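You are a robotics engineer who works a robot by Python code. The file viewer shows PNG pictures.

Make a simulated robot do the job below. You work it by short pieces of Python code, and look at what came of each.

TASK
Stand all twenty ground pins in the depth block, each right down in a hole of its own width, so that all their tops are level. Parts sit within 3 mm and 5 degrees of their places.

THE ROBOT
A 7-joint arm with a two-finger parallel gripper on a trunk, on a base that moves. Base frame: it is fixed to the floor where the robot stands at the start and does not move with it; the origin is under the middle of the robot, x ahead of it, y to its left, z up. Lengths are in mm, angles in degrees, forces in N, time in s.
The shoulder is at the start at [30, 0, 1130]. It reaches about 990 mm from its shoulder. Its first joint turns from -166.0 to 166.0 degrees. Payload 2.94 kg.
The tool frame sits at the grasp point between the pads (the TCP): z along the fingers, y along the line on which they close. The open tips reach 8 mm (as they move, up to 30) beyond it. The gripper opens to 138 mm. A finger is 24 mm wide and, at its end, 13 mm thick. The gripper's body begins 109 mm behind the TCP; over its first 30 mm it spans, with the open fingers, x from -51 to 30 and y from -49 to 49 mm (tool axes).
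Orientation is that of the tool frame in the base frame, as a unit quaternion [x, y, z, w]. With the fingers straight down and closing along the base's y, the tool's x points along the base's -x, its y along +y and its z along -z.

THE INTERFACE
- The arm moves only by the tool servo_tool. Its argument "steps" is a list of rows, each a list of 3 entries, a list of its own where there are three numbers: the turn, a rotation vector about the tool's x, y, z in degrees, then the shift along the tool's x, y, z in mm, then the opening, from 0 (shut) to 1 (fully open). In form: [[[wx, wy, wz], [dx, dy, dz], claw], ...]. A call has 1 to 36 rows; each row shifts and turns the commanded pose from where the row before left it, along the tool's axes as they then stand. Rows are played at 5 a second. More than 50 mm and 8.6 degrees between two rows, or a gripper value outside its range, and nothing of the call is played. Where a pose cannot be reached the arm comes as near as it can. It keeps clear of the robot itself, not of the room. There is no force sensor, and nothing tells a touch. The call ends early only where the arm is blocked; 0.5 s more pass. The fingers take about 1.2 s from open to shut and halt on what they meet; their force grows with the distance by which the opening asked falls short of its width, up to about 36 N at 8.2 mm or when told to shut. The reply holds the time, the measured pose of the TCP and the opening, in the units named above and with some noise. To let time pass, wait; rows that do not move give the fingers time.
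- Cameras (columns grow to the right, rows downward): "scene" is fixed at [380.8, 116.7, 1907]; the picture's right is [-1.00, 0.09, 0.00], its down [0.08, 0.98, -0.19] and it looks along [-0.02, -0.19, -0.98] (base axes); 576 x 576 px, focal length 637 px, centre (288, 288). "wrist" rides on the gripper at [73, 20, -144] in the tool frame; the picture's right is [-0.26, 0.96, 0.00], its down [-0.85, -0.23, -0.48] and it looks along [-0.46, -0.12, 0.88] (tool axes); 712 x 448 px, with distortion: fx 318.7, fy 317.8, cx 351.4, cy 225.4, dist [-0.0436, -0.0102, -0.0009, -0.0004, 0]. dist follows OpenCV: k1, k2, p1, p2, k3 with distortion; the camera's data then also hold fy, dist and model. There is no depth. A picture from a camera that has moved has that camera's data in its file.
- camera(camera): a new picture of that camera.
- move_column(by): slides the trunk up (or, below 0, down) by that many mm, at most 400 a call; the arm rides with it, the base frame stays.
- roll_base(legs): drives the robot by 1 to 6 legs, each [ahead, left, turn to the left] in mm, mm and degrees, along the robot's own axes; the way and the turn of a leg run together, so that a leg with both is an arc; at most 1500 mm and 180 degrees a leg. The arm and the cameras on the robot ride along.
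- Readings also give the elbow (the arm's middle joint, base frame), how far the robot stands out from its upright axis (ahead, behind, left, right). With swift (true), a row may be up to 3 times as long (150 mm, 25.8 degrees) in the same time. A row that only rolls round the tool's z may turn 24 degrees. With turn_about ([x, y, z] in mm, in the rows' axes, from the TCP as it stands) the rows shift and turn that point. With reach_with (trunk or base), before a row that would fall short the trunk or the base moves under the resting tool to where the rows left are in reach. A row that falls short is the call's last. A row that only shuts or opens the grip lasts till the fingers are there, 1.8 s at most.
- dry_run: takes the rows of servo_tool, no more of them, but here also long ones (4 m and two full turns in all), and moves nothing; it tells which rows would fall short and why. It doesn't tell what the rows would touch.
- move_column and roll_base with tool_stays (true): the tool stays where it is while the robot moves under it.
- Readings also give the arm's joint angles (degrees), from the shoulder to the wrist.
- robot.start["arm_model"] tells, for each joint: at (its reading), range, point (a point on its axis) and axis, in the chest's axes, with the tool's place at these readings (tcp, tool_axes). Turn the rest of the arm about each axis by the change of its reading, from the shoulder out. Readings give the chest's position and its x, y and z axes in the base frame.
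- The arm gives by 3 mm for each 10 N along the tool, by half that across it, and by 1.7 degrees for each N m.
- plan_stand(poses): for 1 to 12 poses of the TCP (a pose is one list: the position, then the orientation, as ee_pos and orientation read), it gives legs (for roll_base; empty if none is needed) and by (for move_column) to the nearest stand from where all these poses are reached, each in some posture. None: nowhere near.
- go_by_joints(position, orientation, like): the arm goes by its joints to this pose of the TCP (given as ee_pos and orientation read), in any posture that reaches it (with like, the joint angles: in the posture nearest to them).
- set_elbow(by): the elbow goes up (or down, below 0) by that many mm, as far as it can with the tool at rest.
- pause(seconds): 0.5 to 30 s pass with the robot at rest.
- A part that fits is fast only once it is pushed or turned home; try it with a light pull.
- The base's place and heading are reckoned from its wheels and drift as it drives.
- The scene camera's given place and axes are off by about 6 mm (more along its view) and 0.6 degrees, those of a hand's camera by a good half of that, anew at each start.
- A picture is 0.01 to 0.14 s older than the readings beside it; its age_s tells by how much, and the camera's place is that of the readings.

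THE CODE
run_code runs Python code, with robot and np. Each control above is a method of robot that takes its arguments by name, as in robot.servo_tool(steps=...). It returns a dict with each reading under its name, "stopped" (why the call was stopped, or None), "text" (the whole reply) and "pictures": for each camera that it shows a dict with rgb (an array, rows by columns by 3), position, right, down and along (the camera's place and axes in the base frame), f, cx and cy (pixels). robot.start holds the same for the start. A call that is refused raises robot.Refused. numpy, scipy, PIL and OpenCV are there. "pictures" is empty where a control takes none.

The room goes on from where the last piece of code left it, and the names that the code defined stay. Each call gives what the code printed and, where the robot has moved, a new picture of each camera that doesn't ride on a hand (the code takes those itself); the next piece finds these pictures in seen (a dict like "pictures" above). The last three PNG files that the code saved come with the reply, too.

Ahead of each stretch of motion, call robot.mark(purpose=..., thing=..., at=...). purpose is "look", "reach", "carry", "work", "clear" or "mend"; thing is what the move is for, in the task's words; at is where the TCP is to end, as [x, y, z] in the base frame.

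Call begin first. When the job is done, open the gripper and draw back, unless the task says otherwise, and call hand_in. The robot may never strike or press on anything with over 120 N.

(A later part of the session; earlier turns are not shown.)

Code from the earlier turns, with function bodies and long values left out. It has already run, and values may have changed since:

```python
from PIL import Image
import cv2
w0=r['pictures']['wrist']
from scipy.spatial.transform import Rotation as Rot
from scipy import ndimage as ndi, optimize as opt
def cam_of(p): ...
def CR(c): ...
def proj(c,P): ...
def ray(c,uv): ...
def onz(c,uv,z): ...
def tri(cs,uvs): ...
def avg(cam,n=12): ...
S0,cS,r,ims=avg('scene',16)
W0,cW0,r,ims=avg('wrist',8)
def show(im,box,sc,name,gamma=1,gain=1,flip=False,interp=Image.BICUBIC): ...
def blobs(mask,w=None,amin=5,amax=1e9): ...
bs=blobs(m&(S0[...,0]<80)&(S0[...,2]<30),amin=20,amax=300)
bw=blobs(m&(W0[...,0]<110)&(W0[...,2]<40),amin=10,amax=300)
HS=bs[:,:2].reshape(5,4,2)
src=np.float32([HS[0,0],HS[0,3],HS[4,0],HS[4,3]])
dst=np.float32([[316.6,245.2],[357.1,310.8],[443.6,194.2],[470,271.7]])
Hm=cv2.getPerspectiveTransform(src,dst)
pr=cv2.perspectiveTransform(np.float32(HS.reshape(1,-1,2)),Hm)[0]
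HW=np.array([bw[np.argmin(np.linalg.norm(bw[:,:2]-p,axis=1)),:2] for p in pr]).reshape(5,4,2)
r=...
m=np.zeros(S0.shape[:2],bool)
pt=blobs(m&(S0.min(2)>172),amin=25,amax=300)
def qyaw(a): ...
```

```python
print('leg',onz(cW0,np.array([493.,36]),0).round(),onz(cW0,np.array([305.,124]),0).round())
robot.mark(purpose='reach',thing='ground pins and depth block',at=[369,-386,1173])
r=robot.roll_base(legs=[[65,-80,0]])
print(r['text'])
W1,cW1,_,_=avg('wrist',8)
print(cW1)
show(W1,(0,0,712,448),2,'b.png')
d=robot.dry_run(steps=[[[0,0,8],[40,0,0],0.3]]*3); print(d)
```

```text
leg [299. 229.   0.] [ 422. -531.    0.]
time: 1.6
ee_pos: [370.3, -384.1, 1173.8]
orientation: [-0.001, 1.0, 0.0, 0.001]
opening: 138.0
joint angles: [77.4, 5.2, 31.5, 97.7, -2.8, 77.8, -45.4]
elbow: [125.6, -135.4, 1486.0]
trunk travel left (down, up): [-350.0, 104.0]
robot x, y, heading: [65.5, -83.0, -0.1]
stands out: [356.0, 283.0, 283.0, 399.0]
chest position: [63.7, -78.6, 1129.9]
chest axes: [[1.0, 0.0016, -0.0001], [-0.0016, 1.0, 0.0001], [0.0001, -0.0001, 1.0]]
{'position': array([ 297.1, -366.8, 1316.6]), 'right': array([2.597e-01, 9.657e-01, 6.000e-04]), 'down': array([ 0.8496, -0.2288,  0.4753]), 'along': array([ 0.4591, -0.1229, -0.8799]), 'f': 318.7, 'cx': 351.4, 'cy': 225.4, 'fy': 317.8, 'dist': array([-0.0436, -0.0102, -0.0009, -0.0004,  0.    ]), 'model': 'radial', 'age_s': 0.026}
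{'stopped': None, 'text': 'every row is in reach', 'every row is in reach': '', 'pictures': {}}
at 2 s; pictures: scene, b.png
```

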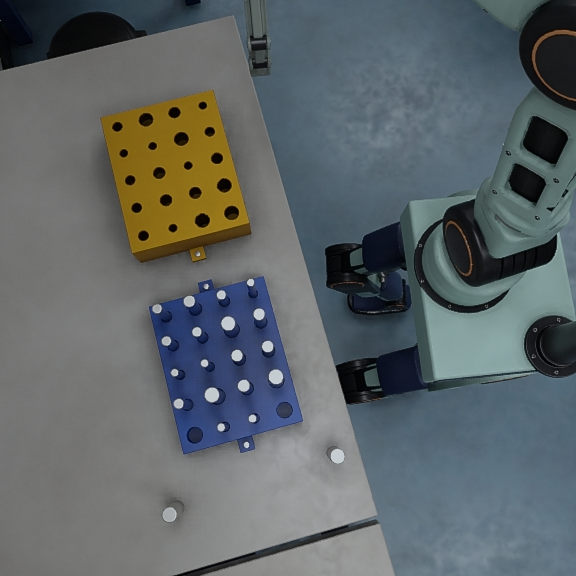

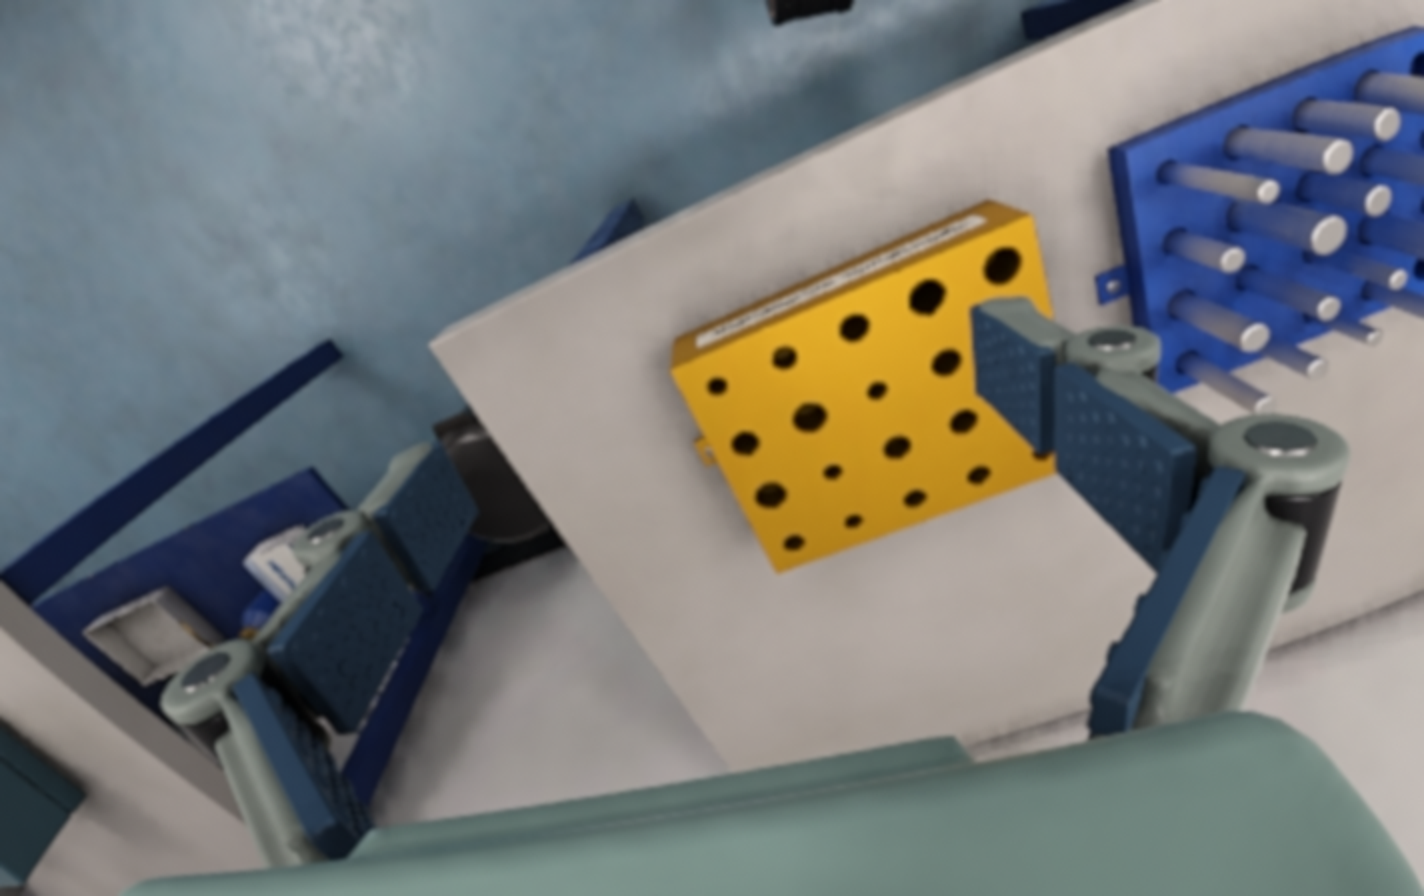

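```python
YAW=55.5
def Ryaw(a): return Rot.from_quat(qyaw(a))
cmdP=np.array([369.6,-385.2,1173.4]); cmdR=Ryaw(-0.1); cmdO=138.
LOG=[]
def smooth_path(pts,rad):
    pts=[np.array(p,float) for p in pts]
    out=[pts[0]]
    for k in range(1,len(pts)-1):
        a,b,c=pts[k-1],pts[k],pts[k+1]
        rr=rad[k-1] if np.ndim(rad) else rad
        if np.ndim(rr)==0: rr=(rr,rr)
        la=np.linalg.norm(b-a); lc=np.linalg.norm(c-b)
        p0=b+(a-b)/la*min(rr[0],la*(1 if k==1 else .5)); p2=b+(c-b)/lc*min(rr[1],lc*(1 if k==len(pts)-2 else .5))
        for t in np.linspace(0,1,21): out.append((1-t)**2*p0+2*t*(1-t)*b+t*t*p2)
    out.append(pts[-1])
    out=np.array(out); s=np.r_[0,np.cumsum(np.linalg.norm(np.diff(out,axis=0),axis=1))]
    keep=np.r_[True,np.diff(s)>1e-9]; out=out[keep]; s=s[keep]
    if s[-1]<1e-6: return np.array([out[0],out[0]]),np.array([0,1e-6])
    ss=np.linspace(0,s[-1],max(int(s[-1]*2),20))
    return np.stack([np.interp(ss,s,out[:,k]) for k in range(3)],1),ss
def plan(pts,R=None,op=None,rad=30,vmax=220,acc=350,op_span=(0,1),rot_span=(0,1),vfun=None,nmin=1):
    P,s=smooth_path([cmdP]+list(pts),rad); ds=s[1]-s[0]
    v=np.full(len(s),float(vmax))
    if len(s)>4:
        T=np.gradient(P,ds,axis=0); k=np.linalg.norm(np.gradient(T,ds,axis=0),axis=1); k=ndi.uniform_filter1d(k,9)
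        v=np.minimum(v,np.sqrt(1.5*acc/np.maximum(k,1e-9)))
    if vfun: v=np.minimum(v,vfun(P,s))
    v[0]=v[-1]=0
    for i in range(1,len(s)): v[i]=min(v[i],np.sqrt(v[i-1]**2+2*acc*ds))
    for i in range(len(s)-2,-1,-1): v[i]=min(v[i],np.sqrt(v[i+1]**2+2*acc*ds))
    t=np.r_[0,np.cumsum(2*ds/np.maximum(v[1:]+v[:-1],1e-3))]
    R=cmdR if R is None else R; op=cmdO if op is None else op
    rv=(cmdR.inv()*R).as_rotvec()
    n=max(nmin,int(np.ceil(t[-1]/0.2)),int(np.ceil(np.degrees(np.linalg.norm(rv))*1.5/8.3/(rot_span[1]-rot_span[0]))))
    out=[]
    for i in range(1,n+1):
        si=np.interp(t[-1]*i/n,t,s); p=np.array([np.interp(si,s,P[:,k]) for k in range(3)])
        f=np.clip((i/n-rot_span[0])/(rot_span[1]-rot_span[0]),0,1); f=f*f*(3-2*f)
        g=np.clip((i/n-op_span[0])/(op_span[1]-op_span[0]),0,1)
        out.append((p,cmdR*Rot.from_rotvec(rv*f),cmdO+(op-cmdO)*g))
    return out
def rows_of(poses):
    p0,R0=cmdP,cmdR; rows=[]
    for p,R,o in poses:
        rows.append([[float(x) for x in np.degrees((R0.inv()*R).as_rotvec())],[float(x) for x in R0.inv().apply(p-p0)],float(np.clip(o/138,0,1))]); p0,R0=p,R
    return rows
def play(poses,quiet=False):
    global cmdP,cmdR,cmdO,last
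    r=robot.servo_tool(steps=rows_of(poses)); last=r
    cmdP,cmdR,cmdO=np.array(poses[-1][0]),poses[-1][1],poses[-1][2]
    e=np.array(r['ee_pos'])-cmdP; er=np.degrees((Rot.from_quat(r['orientation'])*cmdR.inv()).as_rotvec())
    LOG.append(dict(cmdP=cmdP.copy(),cmdR=cmdR,r={k:v for k,v in r.items() if k!='pictures'}))
    if not quiet: print('t',r['time'],'rows',len(poses),'cmd',cmdP.round(1),'err',e.round(1),er.round(2),'open',r['opening'],'stop',r['stopped'],'chestz',r['chest position'][2])
    if r['stopped']: print(r['text']); raise RuntimeError('stopped')
    return r
def go(pts,**k): return play(plan(pts,**k))
VIEWS=[]
def snap(tag,n=8):
    im,c,_,_=avg('wrist',n); VIEWS.append(dict(tag=tag,im=im,c=c,cmdP=cmdP.copy(),cmdR=cmdR,r=LOG[-1]['r'] if LOG else None)); return VIEWS[-1]
VIEWS.append(dict(tag='start',im=W1,c=cW1,cmdP=cmdP.copy(),cmdR=cmdR,r=r))
a=np.radians(10.5); U=np.array([np.cos(a),np.sin(a),0]); V=np.array([-np.sin(a),np.cos(a),0]); B0=np.array([479,-410,0.])
camoff=Ryaw(YAW).apply([73,20,-144]); print(camoff)
looks=[B0+u*U+v*V+[0,0,z]-camoff for u,v,z in [(-15,-15,1190),(92,-5,1155),(92,75,1155),(92,155,1175)]]
print(np.round(looks))
ps=plan([looks[0]],R=Ryaw(YAW),op=36)
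print(len(ps),robot.dry_run(steps=rows_of(ps))['text'])
robot.mark(purpose='look',thing='holes of the depth block',at=list(looks[0]))
r=play(ps); print(r['text']); print(list(r['pictures']))
v=snap('look0'); show(v['im'],(0,0,712,448),2,'b.png',gamma=0.6)
```

```text
[-57.83017907 -48.83308703 144.        ]
[[ 525. -379. 1046.]
 [ 628. -349. 1011.]
 [ 614. -271. 1011.]
 [ 599. -192. 1031.]]
11 every row is in reach
t 4.2 rows 11 cmd [ 524.8 -378.6 1046. ] err [-1.2  0.4  0.2] [0.1  0.31 0.19] open 36.3 stop None chestz 1130.0
time: 4.2
ee_pos: [523.6, -378.2, 1046.2]
orientation: [-0.467, 0.884, 0.002, -0.002]
opening: 36.3
joint angles: [62.4, 32.0, 39.5, 88.2, -21.4, 67.8, -74.5]
elbow: [214.8, -259.3, 1423.4]
joints allow a turn about the tool's z of: [270.0, -120.0]
trunk travel left (down, up): [-350.0, 104.0]
robot x, y, heading: [65.8, -83.4, -0.1]
stands out: [517.0, 283.0, 283.0, 369.0]
chest position: [63.9, -78.8, 1130.0]
chest axes: [[1.0, 0.0016, 0.0], [-0.0016, 1.0, 0.0], [0.0, 0.0, 1.0]]
[]
at 4 s; pictures: scene, b.png
```

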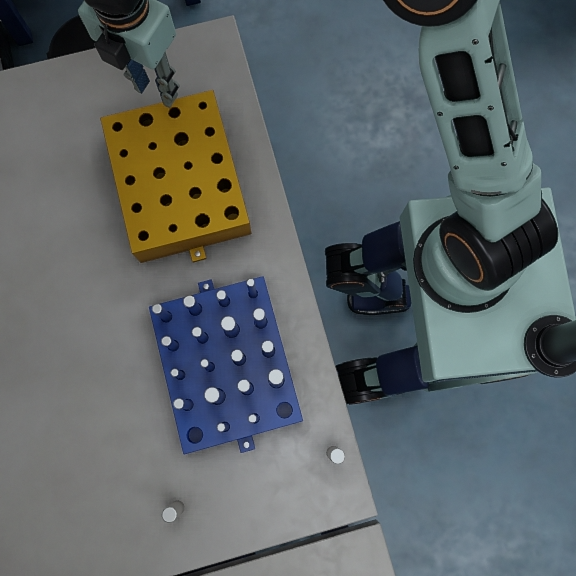

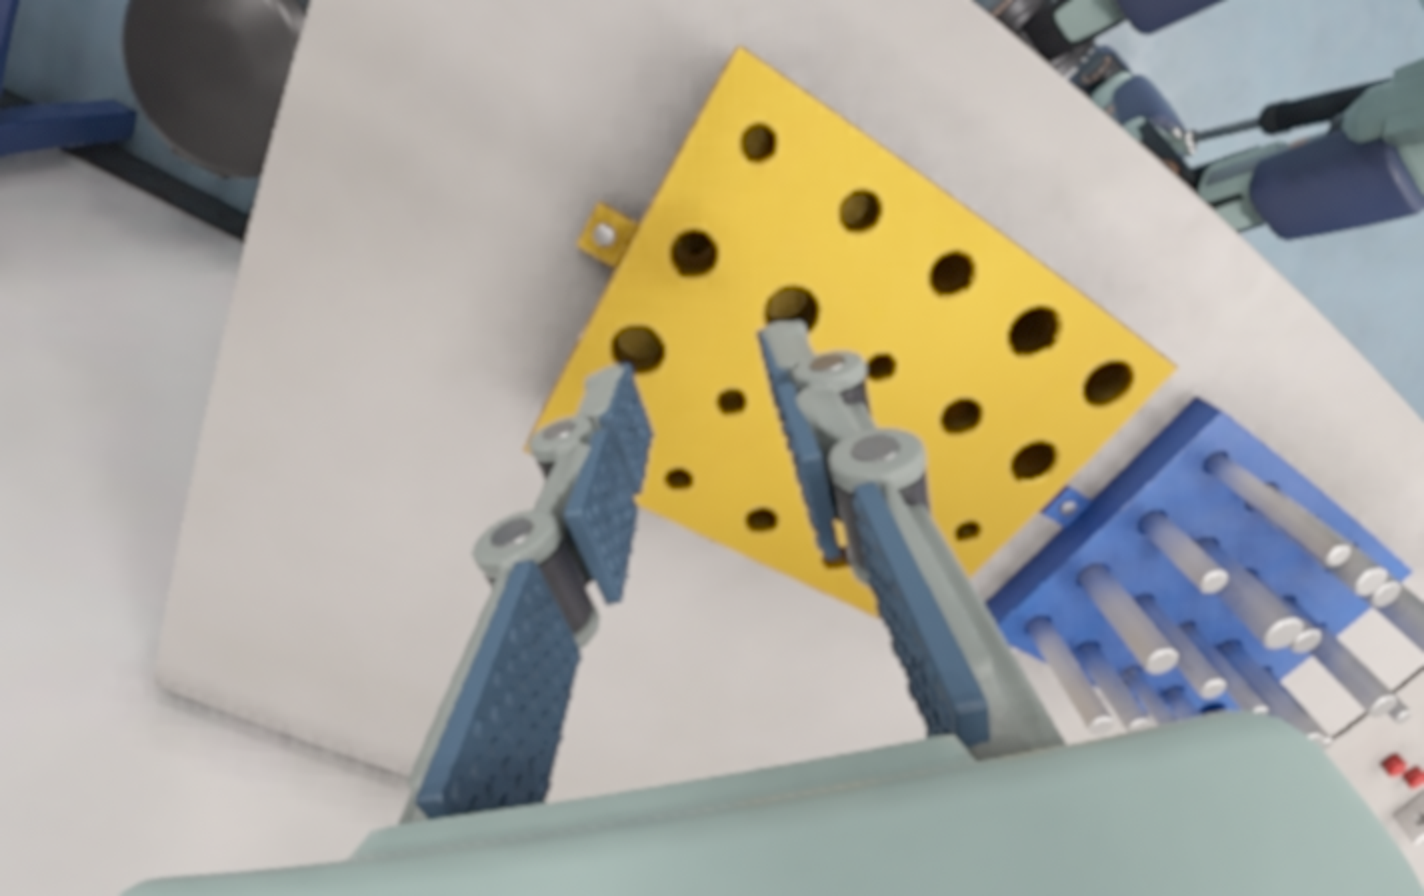

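```python
robot.mark(purpose='look',thing='holes of the depth block',at=list(looks[3]))
for k,nm in zip((1,2,3),'abc'):
    go([looks[k]])
    v=snap('look%d'%k,12); show(v['im'],(0,0,712,448),2,nm+'.png',gamma=0.55)
    print(v['c']['position']-v['cmdP'])
```

```text
t 5.9 rows 6 cmd [ 628.2 -349.3 1011. ] err [-0.5  2.9  0.4] [0.1  0.31 0.04] open 36.3 stop None chestz 1130.0
[-56.30080819 -48.58248084 145.5       ]
t 7.2 rows 5 cmd [ 613.6 -270.7 1011. ] err [-0.5  0.9  0.6] [-0.05  0.1   0.04] open 36.3 stop None chestz 1130.3
[-57.32196615 -48.44287344 144.3       ]
t 8.6 rows 5 cmd [ 599. -192. 1031.] err [-1.3 -0.6  1.1] [-0.31  0.1   0.14] open 36.3 stop None chestz 1130.3
[-57.74312411 -48.10326605 144.2       ]
at 9 s; pictures: scene, a.png, b.png, c.png
```

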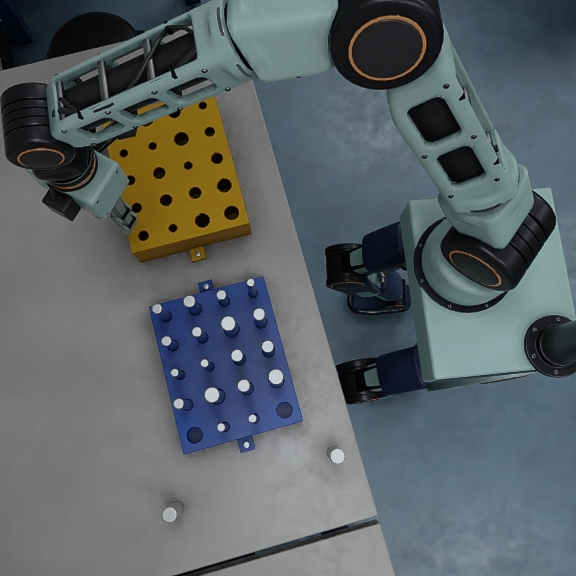

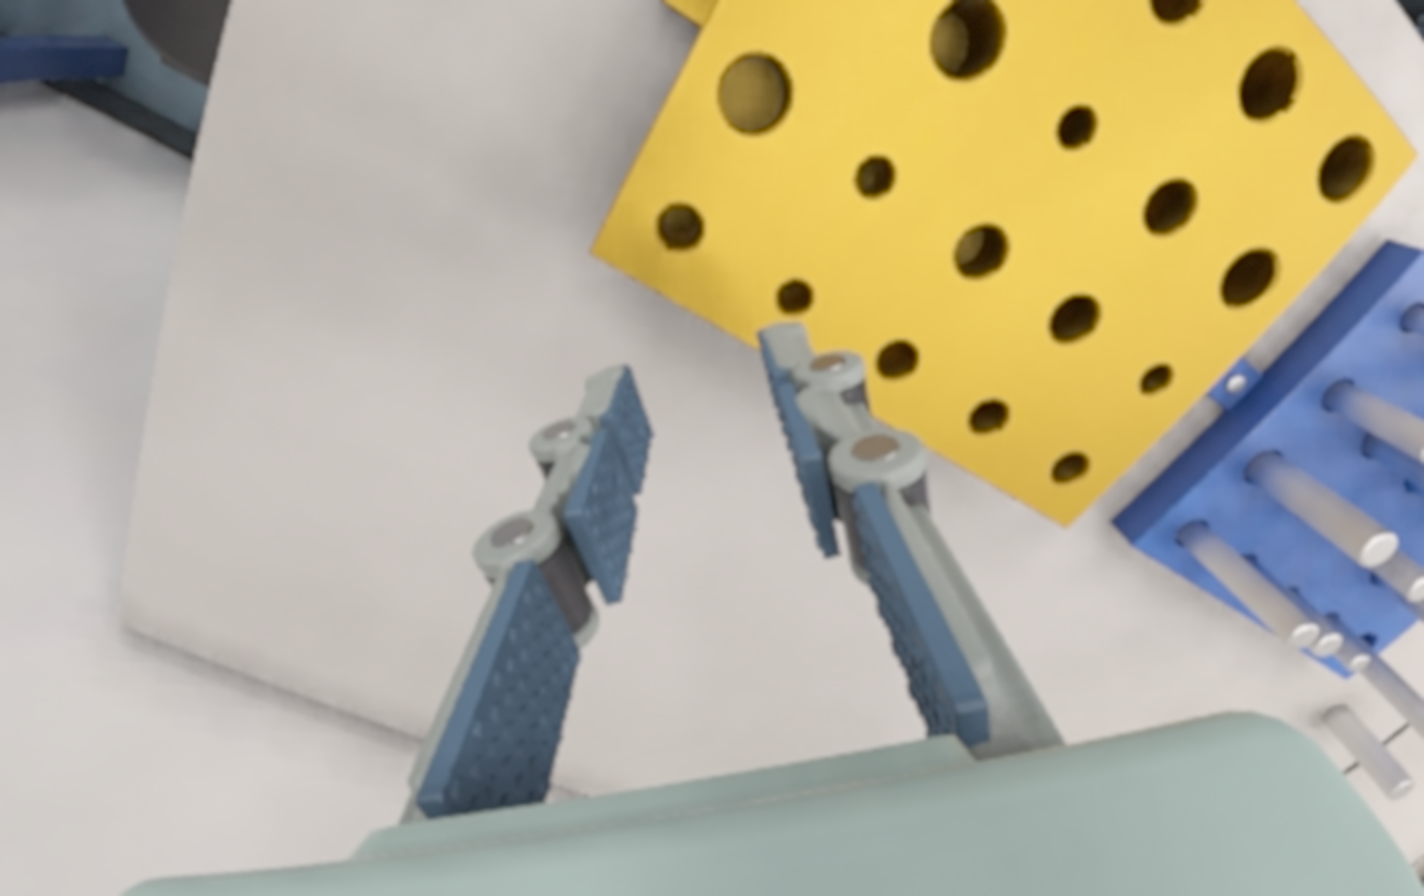

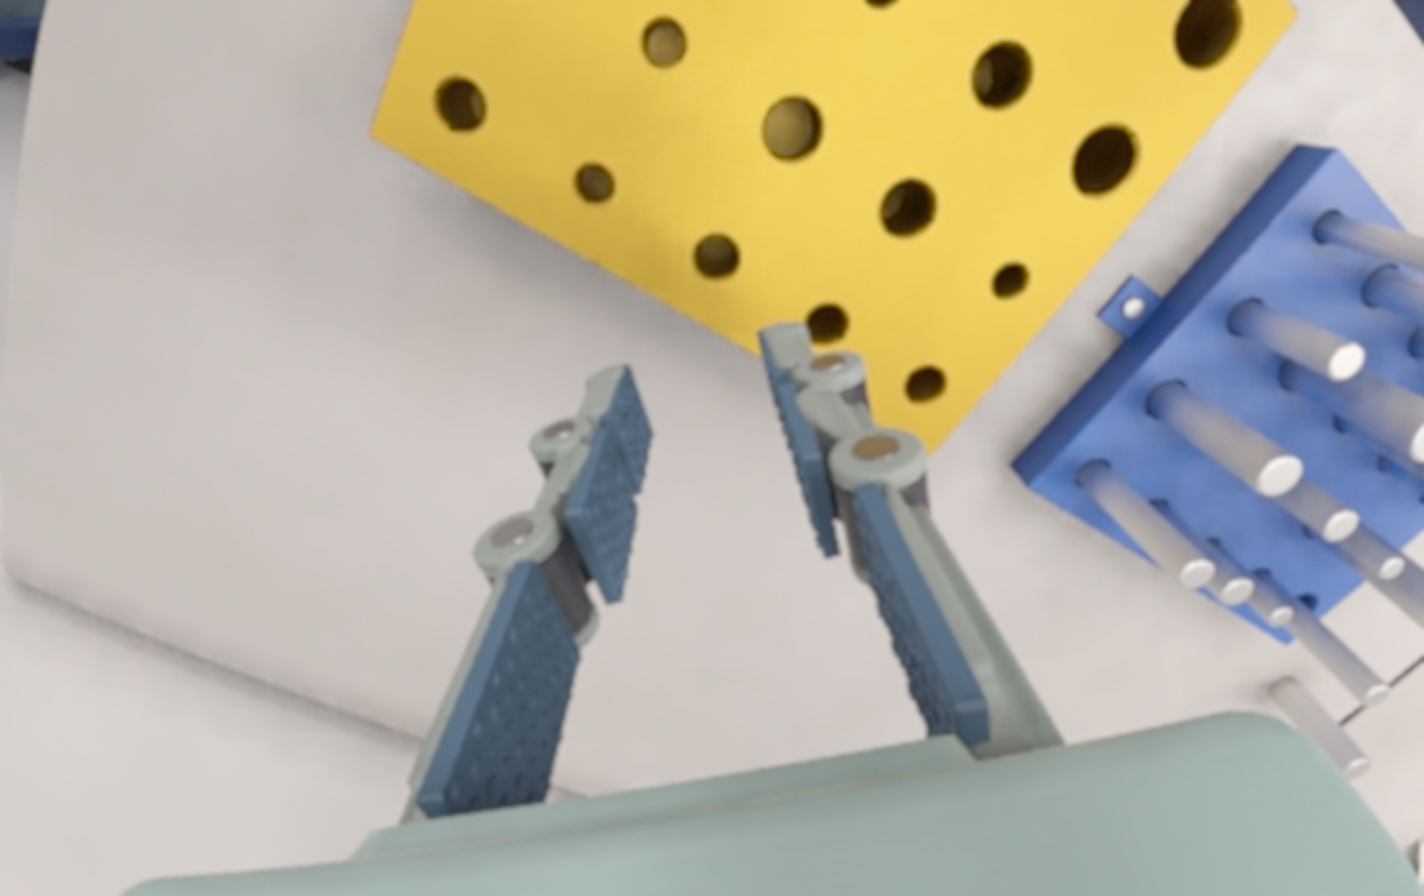

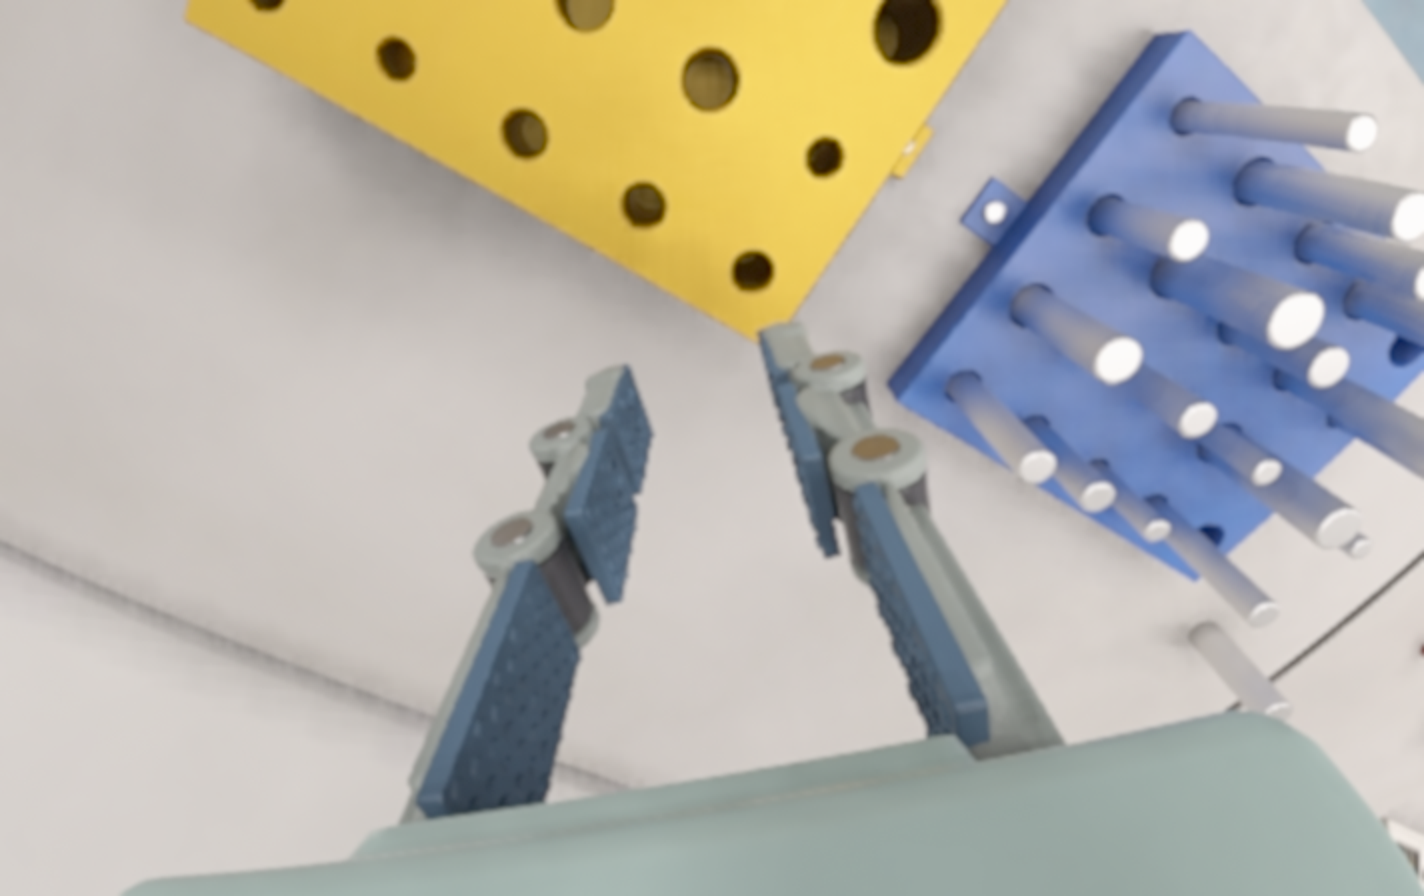

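```python
def samp(im,uv,order=1):
    if im.ndim==3: return np.stack([samp(im[...,k],uv,order) for k in range(im.shape[2])],-1)
    return ndi.map_coordinates(im,[uv[...,1],uv[...,0]],order=order,mode='nearest')
def fitcirc(xy,w=None):
    def f(p): return np.linalg.norm(xy-p[:2],axis=1)-p[2]
    c=xy.mean(0); s=opt.least_squares(f,[c[0],c[1],np.linalg.norm(xy-c,axis=1).mean()],loss='soft_l1',f_scale=0.15)
    return s.x,s.fun
def rim(ch,c,P,r0,sign,span=3.,n=48,its=3,ok=None):
    # edge of a level circle by steepest slope; sign +1: brighter outside
    P=np.array(P,float); H,Wd=ch.shape
    th=np.linspace(0,2*np.pi,n,endpoint=False); D=np.stack([np.cos(th),np.sin(th),0*th],1)
    for it in range(its):
        rs=r0+np.linspace(-span,span,61)
        uv=proj(c,P+D[:,None,:]*rs[None,:,None])
        ins=(uv[...,0]>1).all(1)&(uv[...,0]<Wd-2).all(1)&(uv[...,1]>1).all(1)&(uv[...,1]<H-2).all(1)
        if ok is not None: ins&=(samp(ok.astype(np.float32),uv)>0.9).all(1)
        if ins.sum()<n*0.6: return None
        pf=samp(ch,uv,3); g=sign*ndi.gaussian_filter1d(pf,3,axis=1,order=1,mode='nearest')
        k=g.argmax(1); gm=g.max(1)
        wgt=np.clip(g-0.6*gm[:,None],0,None); re=(wgt*rs).sum(1)/np.maximum(wgt.sum(1),1e-9)
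        good=ins&(k>2)&(k<58)&(gm>0.3*np.median(gm))
        if good.sum()<n*0.4: return None
        x,res=fitcirc(P[:2]+D[good,:2]*re[good,None]); P[:2]=x[:2]; r0=x[2]
    return P,r0,np.sqrt(np.mean(res**2)),good.mean()
HC=np.array([[0,2,3,1],[1,3,0,0],[2,0,2,1],[3,2,2,1],[3,3,0,1]])
HR=np.array([6.8,8.4,10.,11.9])
# finger mask for opening 36
FM=np.zeros((448,712),np.uint8)
for poly in ([(583,368),(630,358),(660,430),(625,610),(600,640),(555,810),(390,830),(468,550),(525,440)],[(752,328),(808,316),(815,345),(865,350),(875,420),(932,450),(935,510),(1070,750),(930,745),(815,560)],[(100,896),(370,820),(950,728),(1260,705),(1424,860),(1424,896)]):
    cv2.fillPoly(FM,[np.int32(np.array(poly)/2)],1)
OK36=FM==0
# rough matching by homography, 4 known holes per view
known={'look0':{(0,0):(758,143),(4,0):(1108,383),(0,3):(580,437),(4,2):(967,530),(1,3):(678,479),(1,0):(859,210)},
'look1':{(0,2):(755,93),(0,3):(680,227),(4,3):(1070,467),(4,0):(1345,168)},
'look2':{(0,3):(461,104),(4,3):(925,384),(1,2):(664,42),(4,1):(1105,160)},
'look3':{(1,3):(396,58),(4,3):(752,271),(3,2):(710,79),(4,1):(907,28)},
'start':{(0,0):(717,386),(4,0):(1002,265),(0,3):(794,543),(3,3):(979,475)}}
del known['look0'][(0,3)]
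OBS=[] # view index(-1 scene), kind, id, uv
for vi,v in enumerate(VIEWS):
    kn=known[v['tag']]
    g=np.array([[j,i] for i,j in kn],float); xy=onz(v['c'],np.array(list(kn.values()))/2-.25,895)[:,:2]
    A,_=cv2.estimateAffine2D(g,xy,ransacReprojThreshold=20)
    out=[]
    for i in range(5):
        for j in range(4):
            if v['tag']=='start' and (i,j) in[(4,1),(4,2),(4,3)]: continue
            P=np.r_[A@[j,i,1],895]
            o=rim(v['im'][...,0],v['c'],P,HR[HC[i,j]],1,span=4,ok=OK36 if vi else None)
            if o and o[2]<0.5: OBS.append((vi,'h',(i,j),proj(v['c'],o[0]))); out.append((i,j,round(o[1],2),round(o[2],2)))
    print(v['tag'],out)
out=[]
for i in range(5):
    for j in range(4):
        o=rim(S0[...,0],cS,onz(cS,HS[i,j],895),HR[HC[i,j]],1,span=4); OBS.append((-1,'h',(i,j),proj(cS,o[0]))); out.append((i,j,round(o[1],2),round(o[2],2)))
print(out)
for v in VIEWS:
    Rc=CR(v['c']); Rm=Rot.from_quat(v['r']['orientation'])
    print(v['cmdR'].inv().apply(v['c']['position']-v['cmdP']).round(1),Rm.inv().apply(v['c']['position']-v['r']['ee_pos']).round(1),np.degrees((v['cmdR'].inv()*Rot.from_matrix(Rc.T)).as_rotvec()).round(2),np.degrees((Rm.inv()*Rot.from_matrix(Rc.T)).as_rotvec()).round(2))
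show(VIEWS[3]['im'],(220,140,490,330),6,'a.png')
show(W1,(140,130,640,330),3,'b.png')
```

```text
Traceback (most recent call last):
  File "code9", line 44, in <module>
    A,_=cv2.estimateAffine2D(g,xy,ransacReprojThreshold=20)
        ~~~~~~~~~~~~~~~~~~~~^^^^^^^^^^^^^^^^^^^^^^^^^^^^^^^
cv2.error: OpenCV(4.12.0) /io/opencv/modules/calib3d/src/ptsetreg.cpp:1022: error: (-215:Assertion failed) count >= 0 && to.checkVector(2) == count in function 'estimateAffine2D'
at 9 s; pictures: none, as the robot has not moved
```

```python
OBS=[]
for vi,v in enumerate(VIEWS):
    kn=known[v['tag']]
    g=np.array([[j,i,1] for i,j in kn],float); xy=onz(v['c'],np.array(list(kn.values()))/2-.25,895)[:,:2]
    A=np.linalg.lstsq(g,xy,rcond=None)[0].T
    out=[]
    for i in range(5):
        for j in range(4):
            if v['tag']=='start' and (i,j) in[(4,1),(4,2),(4,3)]: continue
            P=np.r_[A@[j,i,1],895]
            o=rim(v['im'][...,0],v['c'],P,HR[HC[i,j]],1,span=4,ok=OK36 if vi else None)
            if o and o[2]<0.5: OBS.append((vi,'h',(i,j),proj(v['c'],o[0]))); out.append('%d%d:%.2f/%.2f'%(i,j,o[1],o[2]))
    print(v['tag'],A.round(1).tolist(),*out)
out=[]
for i in range(5):
    for j in range(4):
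        o=rim(S0[...,0],cS,onz(cS,HS[i,j],895),HR[HC[i,j]],1,span=4); OBS.append((-1,'h',(i,j),proj(cS,o[0]))); out.append('%d%d:%.2f/%.2f'%(i,j,o[1],o[2]))
print(*out)
for v in VIEWS:
    Rc=CR(v['c']); Rm=Rot.from_quat(v['r']['orientation'])
    print(v['cmdR'].inv().apply(v['c']['position']-v['cmdP']).round(1),Rm.inv().apply(v['c']['position']-v['r']['ee_pos']).round(1),np.degrees((v['cmdR'].inv()*Rot.from_matrix(Rc.T)).as_rotvec()).round(2),np.degrees((Rm.inv()*Rot.from_matrix(Rc.T)).as_rotvec()).round(2))
show(VIEWS[3]['im'],(220,140,490,330),6,'a.png')
show(W1,(140,130,640,330),3,'b.png')
```

```text
start [[50.2, -8.7, 468.4], [8.6, 50.6, -402.3]] 00:6.31/0.22 01:9.64/0.22 02:11.49/0.24 03:7.43/0.34 10:8.17/0.15 11:11.72/0.25 12:6.07/0.27 13:5.92/0.33 20:9.42/0.34 21:6.33/0.25 22:9.39/0.31 23:7.58/0.45 30:11.73/0.41 31:9.67/0.28 32:9.38/0.30 33:7.71/0.42 40:11.92/0.26
look0 [[52.6, -9.0, 461.3], [8.7, 52.3, -401.4]] 00:7.57/0.12 01:10.64/0.21 02:12.84/0.25 10:9.23/0.19 12:7.15/0.26 13:6.90/0.39 20:10.40/0.37 21:7.01/0.20 23:8.53/0.43 30:12.41/0.46 31:10.40/0.34 40:12.53/0.42 41:11.94/0.48 42:6.69/0.36
look1 [[53.3, -9.2, 447.6], [8.9, 53.2, -404.9]] 02:13.62/0.13 03:9.25/0.20 11:13.61/0.16 12:7.73/0.13 13:7.60/0.08 21:7.69/0.12 22:11.06/0.23 23:9.13/0.26 31:10.92/0.25 32:10.80/0.33 33:9.06/0.41 40:12.97/0.46 42:7.30/0.40 43:8.80/0.47
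look2 [[53.4, -9.1, 449.5], [8.8, 53.3, -414.9]] 03:9.33/0.20 12:8.01/0.09 13:7.52/0.23 22:11.30/0.16 23:9.26/0.20 31:11.17/0.13 32:11.03/0.18 40:13.12/0.34 41:12.72/0.43 42:7.55/0.25 43:9.05/0.31
look3 [[52.8, -9.2, 453.2], [8.7, 53.1, -423.0]] 13:7.54/0.19 23:9.26/0.16 32:11.18/0.09 33:9.17/0.16 41:12.87/0.28 42:7.56/0.12 43:9.09/0.20
00:7.00/0.12 01:10.10/0.23 02:12.19/0.24 03:8.53/0.25 10:8.65/0.18 11:12.35/0.19 12:7.04/0.24 13:6.97/0.22 20:9.94/0.23 21:7.11/0.21 22:10.30/0.20 23:8.59/0.19 30:12.16/0.34 31:10.29/0.15 32:10.16/0.20 33:8.57/0.16 40:12.27/0.16 41:12.03/0.37 42:7.00/0.15 43:8.69/0.15
[  72.5   18.3 -143.2] [  72.9   17.4 -142.9] [-19.94 -25.9  102.54] [-19.8  -25.87 102.76]
[  72.1   18.5 -143.6] [  72.    18.3 -143.2] [-20.14 -25.67 102.71] [-19.98 -26.06 102.8 ]
[  71.9   18.9 -145.5] [  74.3   17.6 -144.9] [-20.01 -25.72 102.72] [-19.88 -26.07 102.66]
[  72.4   19.8 -144.3] [  73.    19.1 -143.6] [-19.88 -25.73 102.77] [-19.93 -25.86 102.78]
[  72.3   20.3 -144.2] [  71.8   19.5 -142.7] [-19.73 -25.98 102.58] [-20.05 -26.15 102.71]
at 9 s; pictures: a.png, b.png
```

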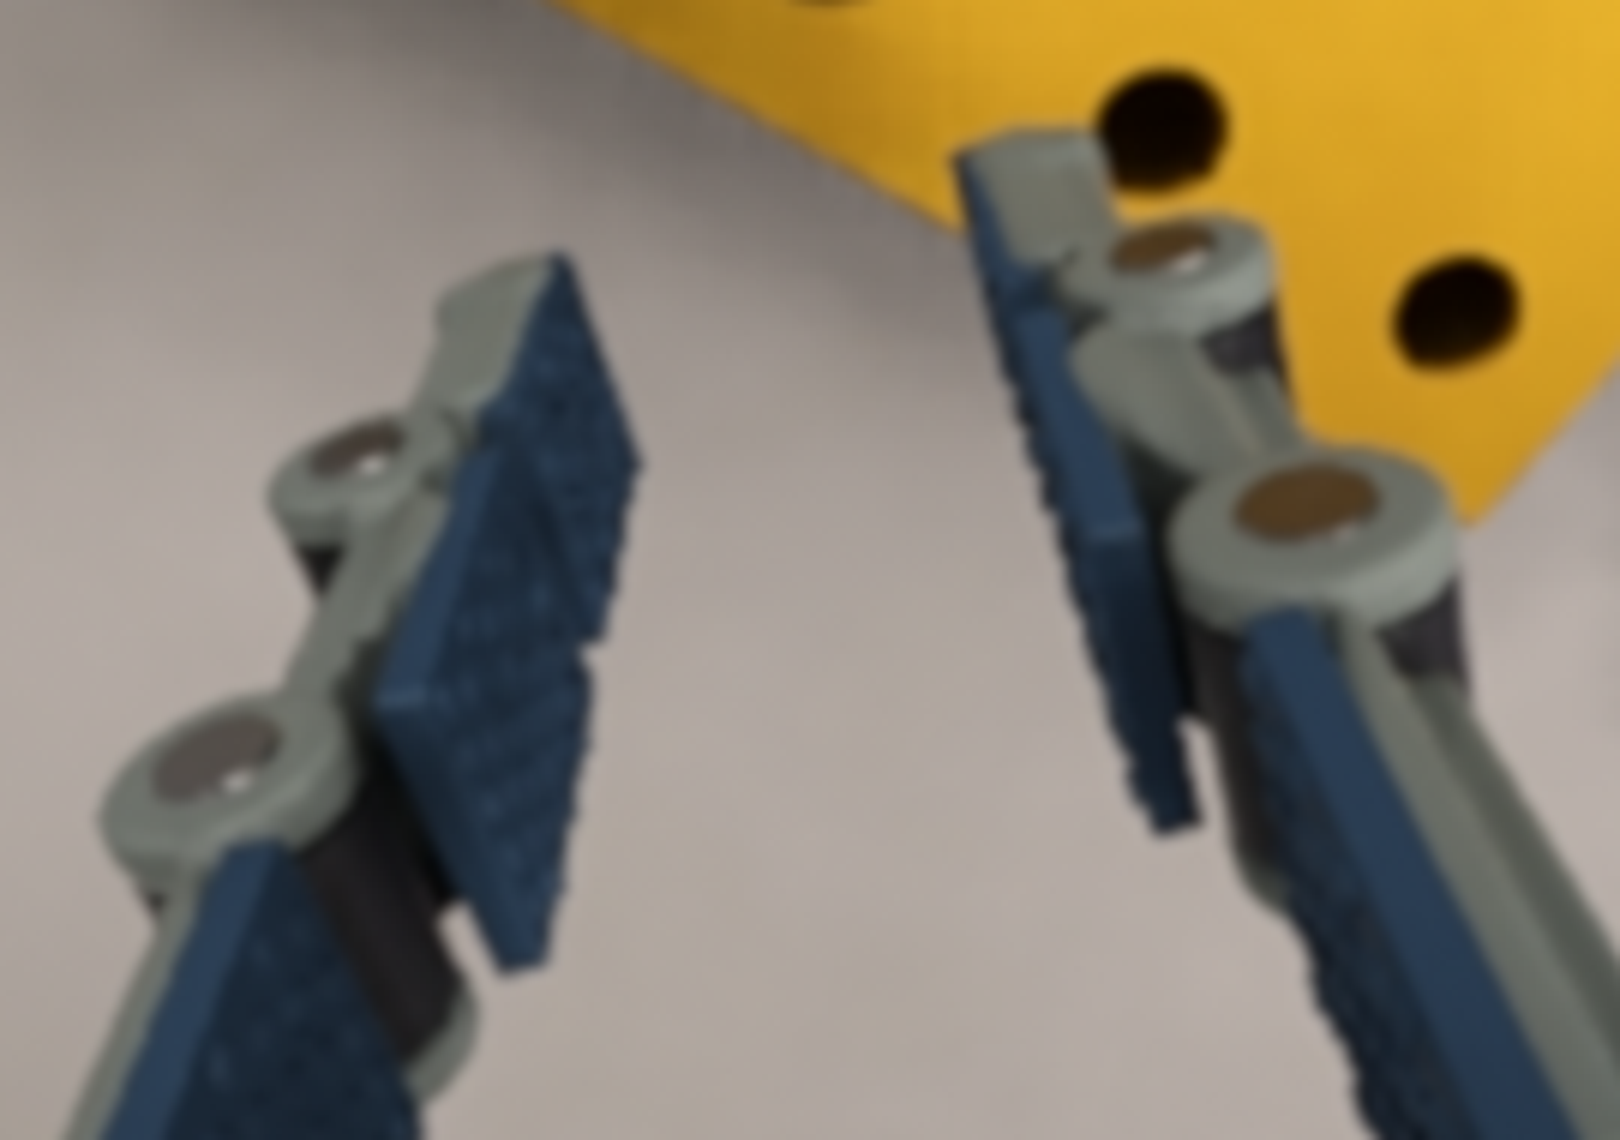

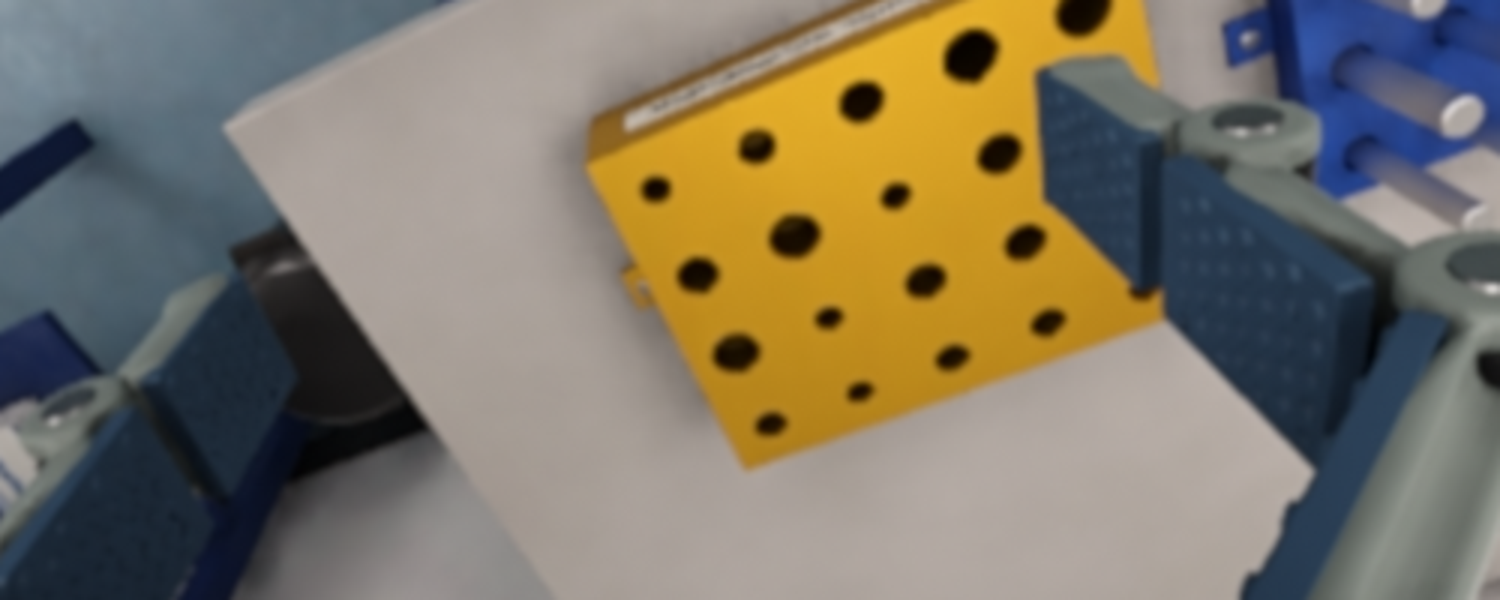

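```python
M_t=np.array([72.6,19.4,-143.8]); M_R=Rot.from_rotvec(np.radians([-19.93,-25.87,102.71]))
cWi={k:cW0[k] for k in ('f','fy','cx','cy','dist')}
def mk(base,pos,R):
    c=dict(base); m=R.as_matrix(); c.update(position=np.array(pos),right=m[:,0],down=m[:,1],along=m[:,2]); return c
def tool_meas(v):
    # fuse camera's and TCP's readings
    Rc=Rot.from_matrix(CR(v['c']).T)*M_R.inv(); Rm=Rot.from_quat(v['r']['orientation'])
    R=Rc*Rot.from_rotvec(0.35*(Rc.inv()*Rm).as_rotvec())
    p=0.65*(v['c']['position']-R.apply(M_t))+0.35*np.array(v['r']['ee_pos'])
    return p,R
def rv(x): return Rot.from_rotvec(np.radians(x))
FING=[((12,-18.15,'z36'),(313.3,182.2)),((-12,-18.15,'z36'),(327,217.5)),((12,18.15,'z36'),(378.8,166.2)),
      ((12,-69,'z138'),(220.5,221)),((-12,-69,'z138'),(239,256)),((12,69,'z138'),(485.3,154)),((-12,69,'z138'),(488,196))]
cT0=mk(cWi,M_t,M_R)
for (x,y,z),uv in FING:
    d=ray(cT0,np.array(uv)-.5); print((x,y,z),(M_t+d*(x-M_t[0])/d[0]).round(1))
class Par:
    def __init__(s): s.d={}; s.n=0; s.x0=[]
    def add(s,k,v):
        v=np.atleast_1d(np.array(v,float)); s.d[k]=slice(s.n,s.n+len(v)); s.n+=len(v); s.x0+=list(v)
    def un(s,x): return {k:x[sl] for k,sl in s.d.items()}
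def gridpt(g,ij):
    a=np.radians(g[3]); i,j=ij
    return np.array([g[0]+np.cos(a)*g[4]*j-np.sin(a)*g[5]*i,g[1]+np.sin(a)*g[4]*j+np.cos(a)*g[5]*i,g[2]])
SOL={}
def cams_of(p,nv):
    cs={-1:mk(cS,cS['position']+p['S'][:3],rv(p['S'][3:])*Rot.from_matrix(CR(cS).T))}
    mt=M_t+p['M'][:3]; mR=rv(p['M'][3:])*M_R
    for vi in range(nv):
        if 'tm' not in VIEWS[vi]: VIEWS[vi]['tm']=tool_meas(VIEWS[vi])
        t,R=VIEWS[vi]['tm']; d=p['v%d'%vi]; t=t+d[:3]; R=rv(d[3:])*R
        cs[vi]=mk(cWi,t+R.apply(mt),R*mR)
    return cs,mk(cWi,mt,mR)
def bundle(verbose=True):
    global SOL,CAMS,cT
    P=Par(); nv=len(VIEWS)
    def ad(k,v): P.add(k,SOL.get(k,v))
    ad('S',np.zeros(6)); ad('M',np.zeros(6)); ad('B',[462,-400,928,9.6,47,47]); ad('fz',[28,8,12,0]); ad('T',[420,-80,895,10,47,47])
    for vi in range(nv): ad('v%d'%vi,np.zeros(6))
    pins=sorted({o[2] for o in OBS if o[1]=='p'},key=str)
    for k in pins: ad(('p',k),PIN0[k])
    byv={}
    for o in OBS: byv.setdefault(o[0],[]).append(o)
    def f(x,det=False):
        p=P.un(x); cs,ct=cams_of(p,nv); res=[]; dd={}
        for vi,os_ in byv.items():
            X=np.array([gridpt(p['B'],o[2]) if o[1]=='h' else gridpt(p['T'],o[2]) if o[1]=='t' else p[('p',o[2])] for o in os_])
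            e=proj(cs[vi],X)-np.array([o[3] for o in os_]); dd[vi]=e
            res.append((e/np.array([0.12 if o[1]=='h' else 0.2 for o in os_])[:,None]).ravel())
        X=np.array([[np.sign(a[0])*p['fz'][2],a[1]+np.sign(a[1])*p['fz'][3],p['fz'][0] if a[2]=='z36' else p['fz'][1]] for a,_ in FING])
        e=proj(ct,X)-(np.array([b for _,b in FING])-.5); dd['f']=e; res.append(e.ravel()/0.8)
        res+= [p['S']/[7,7,12,.6,.6,.6],p['M']/[3,3,3,.4,.4,.4],[(p['fz'][1]-8)/1,(p['fz'][2]-12)/.5,p['fz'][3]/1,(p['T'][3]-10)/30,(p['T'][2]-895)/50]]
        res.append((p['T'][4:]-p['B'][4:])/0.5); res.append((p['T'][:2]-[420,-80])/100)
        for vi in range(nv): res.append(p['v%d'%vi]/[.5,.5,.5,.1,.1,.1])
        for k in pins:
            if isinstance(k,tuple): res.append((p[('p',k)]-gridpt(p['T'],k))[:2]/0.6)
        return dd if det else np.concatenate(res)
    s=opt.least_squares(f,np.array(P.x0),loss='soft_l1',f_scale=2,x_scale='jac')
    SOL=P.un(s.x); CAMS,cT=cams_of(SOL,nv)
    sd=P.un(np.sqrt(np.diag(np.linalg.pinv(s.jac.T@s.jac))))
    if verbose:
        for k in SOL: print(k,SOL[k].round(2),sd[k].round(2))
        print({k:round(float(np.sqrt(np.mean(e**2))),2) for k,e in f(s.x,True).items()})
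    return f(s.x,True),sd
dd,sd=bundle(); print(dd['f'].round(1))
```

```text
(12, -18.15, 'z36') [ 12.  -21.2  41. ]
(-12, -18.15, 'z36') [-12.  -19.6  37.9]
(12, 18.15, 'z36') [12.  19.9 39.3]
(12, -69, 'z138') [ 12.  -74.   15.8]
(-12, -69, 'z138') [-12.  -73.1  14.4]
(12, 69, 'z138') [12.  74.1 15.9]
(-12, 69, 'z138') [-12.   73.8  15.7]
S [  1.28  -1.45 -11.27  -0.25   0.47  -0.75] [2.42 2.27 2.48 0.13 0.13 0.11]
M [-1.61 -1.22  1.86 -0.09 -0.87  0.07] [0.49 0.33 1.25 0.06 0.06 0.11]
B [ 465.09 -400.2   924.09    9.65   47.95   48.01] [0.52 0.4  1.37 0.11 0.09 0.09]
fz [29.06  7.72 11.71  0.8 ] [1.36 0.97 0.19 0.35]
T [420.   -80.   895.    10.    47.95  48.01] [100.   100.    50.    30.     0.51   0.51]
v0 [ 0.11 -0.01  0.32 -0.02 -0.01  0.  ] [0.43 0.43 0.4  0.08 0.07 0.05]
v1 [ 0.09  0.03 -0.55  0.01  0.04  0.04] [0.3  0.32 0.31 0.07 0.07 0.05]
v2 [ 0.15 -0.4  -0.68  0.05 -0.01 -0.03] [0.31 0.31 0.33 0.07 0.07 0.05]
v3 [-0.54  0.61  0.4  -0.06 -0.06  0.04] [0.3  0.31 0.31 0.08 0.07 0.05]
v4 [ 0.12 -0.17  0.42  0.03  0.04 -0.05] [0.35 0.36 0.32 0.09 0.09 0.05]
{0: 0.06, 1: 0.15, 2: 0.11, 3: 0.17, 4: 0.08, -1: 0.05, 'f': 0.38}
[[ 0.9  0.4]
 [-0.5  0.1]
 [ 0.2 -0.4]
 [-0.2  0. ]
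 [-0.  -0.2]
 [-0.4 -0.3]
 [-0.   0.5]]
at 9 s; pictures: none, as the robot has not moved
```

```python
PS={(0,0):(250.2,282),(0,1):(220.7,294.5),(0,2):(188.8,300.7),(0,3):(156.5,308),(1,0):(258.6,313.8),(1,1):(227.9,323),(1,2):(196.5,331.4),(1,3):(166.1,340.6),(2,0):(267.2,346.1),(2,1):(236.6,355.2),(2,2):(204.1,362.8),(2,3):(174.4,372.2),(3,0):(275.4,376.4),(3,1):(243.2,385.1),(3,2):(211.5,394.4),(3,3):(178.2,403.2),(4,1):(252,418.2),(4,2):(220.6,426.9),'A':(337.1,455.6),'B':(169.3,513.6)}
PC={(0,0):0,(0,1):1,(0,2):2,(0,3):1,(1,0):2,(1,1):3,(1,2):1,(1,3):1,(2,0):2,(2,1):2,(2,2):0,(2,3):0,(3,0):3,(3,1):2,(3,2):3,(3,3):1,(4,1):0,(4,2):0,'A':3,'B':3}
L3={(0,0):(1360,131),(0,1):(1188,239),(0,2):(1118,359),(0,3):(1037,464),(1,0):(1412,216),(1,1):(1296,319),(1,2):(1197,418),(1,3):(1098,493),(2,1):(1327,366),(2,2):(1265,468),(2,3):(1155,528),(3,2):(1341,526),(3,3):(1263,611),(4,2):(1358,544),'B':(1275,708)}
PIN0={}
for k,uv in L3.items():
    P,e=tri([CAMS[-1],CAMS[4]],[PS[k],np.array(uv)/2-.25]); PIN0[k]=P; print(k,PC[k],P.round(1),e)
# tray corners
for nm,a_,b_ in [('c00',(135+643/5-.5,265+57/5-.5),(1189,32)),('c03',(135+70/5-.5,265+208/5-.5),(903,403)),('c43',(135+243/5-.5,265+947/5-.5),(1196,580)),('bolt',(135+356/5-.5,265+105/5-.5),(995,212)),('h43',(135+299/5-.5,265+850/5-.5),(1211,536))]:
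    print(nm,tri([CAMS[-1],CAMS[4]],[a_,np.array(b_)/2-.25]))
print('block foot',tri([CAMS[-1],CAMS[0]],[(95+1095/7-.5,85+1040/7-.5),(990/2-.25,200/2-.25)]))
show(VIEWS[4]['im'],(430,0,712,370),4,'a.png')
```

```text
(0, 0) 0 [411.1 -84.9 971.5] [array([ 0.1, -0.1]), array([-0.1,  0.2])]
(0, 1) 1 [458.5 -76.7 939.9] [array([ 0.1, -0.1]), array([-0.2,  0.3])]
(0, 2) 2 [505.6 -68.7 956. ] [array([ 0.1, -0. ]), array([-0.1,  0.2])]
(0, 3) 1 [552.6 -60.9 963.6] [array([ 0.3, -0.1]), array([-0.4,  0.4])]
(1, 0) 2 [403.2 -37.3 964.1] [array([ 0.1, -0.1]), array([-0.1,  0.2])]
(1, 1) 3 [450.1 -29.3 956. ] [array([ 0.1, -0. ]), array([-0.1,  0.1])]
(1, 2) 1 [497.5 -21.4 955.6] [array([ 0., -0.]), array([-0.1,  0.1])]
(1, 3) 1 [544.3 -13.4 947. ] [array([ 0.3, -0.1]), array([-0.3,  0.4])]
(2, 1) 2 [442.4  18.  939.3] [array([ 0., -0.]), array([-0.,  0.])]
(2, 2) 0 [489.4  25.8 954.6] [array([ 0.4, -0.1]), array([-0.5,  0.6])]
(2, 3) 0 [536.8  34.  938.5] [array([ 0., -0.]), array([-0.,  0.])]
(3, 2) 3 [480.9  73.1 964.3] [array([ 0.4, -0.2]), array([-0.5,  0.6])]
(3, 3) 1 [528.6  81.2 971. ] [array([ 0.3, -0.1]), array([-0.4,  0.4])]
(4, 2) 0 [473.3 120.2 945.7] [array([ 0.4, -0.1]), array([-0.4,  0.5])]
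B 3 [557.3 234.6 931.2] [array([ 0.7, -0.2]), array([-0.6,  0.6])]
c00 (array([ 392.55928105, -111.32323837,  884.79689406]), [array([-0.2,  0.2]), array([ 0.2, -0.6])])
c03 (array([578.72764737, -79.20606154, 889.59919415]), [array([ 0.3, -0. ]), array([-0.3,  0.4])])
c43 (array([539.5443934 , 155.27186936, 884.13939287]), [array([ 0.5, -0.1]), array([-0.5,  0.5])])
bolt (array([ 488.09690614, -108.3387928 ,  868.27887063]), [array([-0.1,  0.1]), array([ 0.1, -0.3])])
h43 (array([518.40307635, 127.60075609, 886.87358173]), [array([ 1.6, -0.5]), array([-1.4,  1.6])])
block foot (array([ 406.32649399, -192.09956102,  863.09292705]), [array([-0.2, -0. ]), array([ 0. , -0.2])])
at 9 s; pictures: a.png
```

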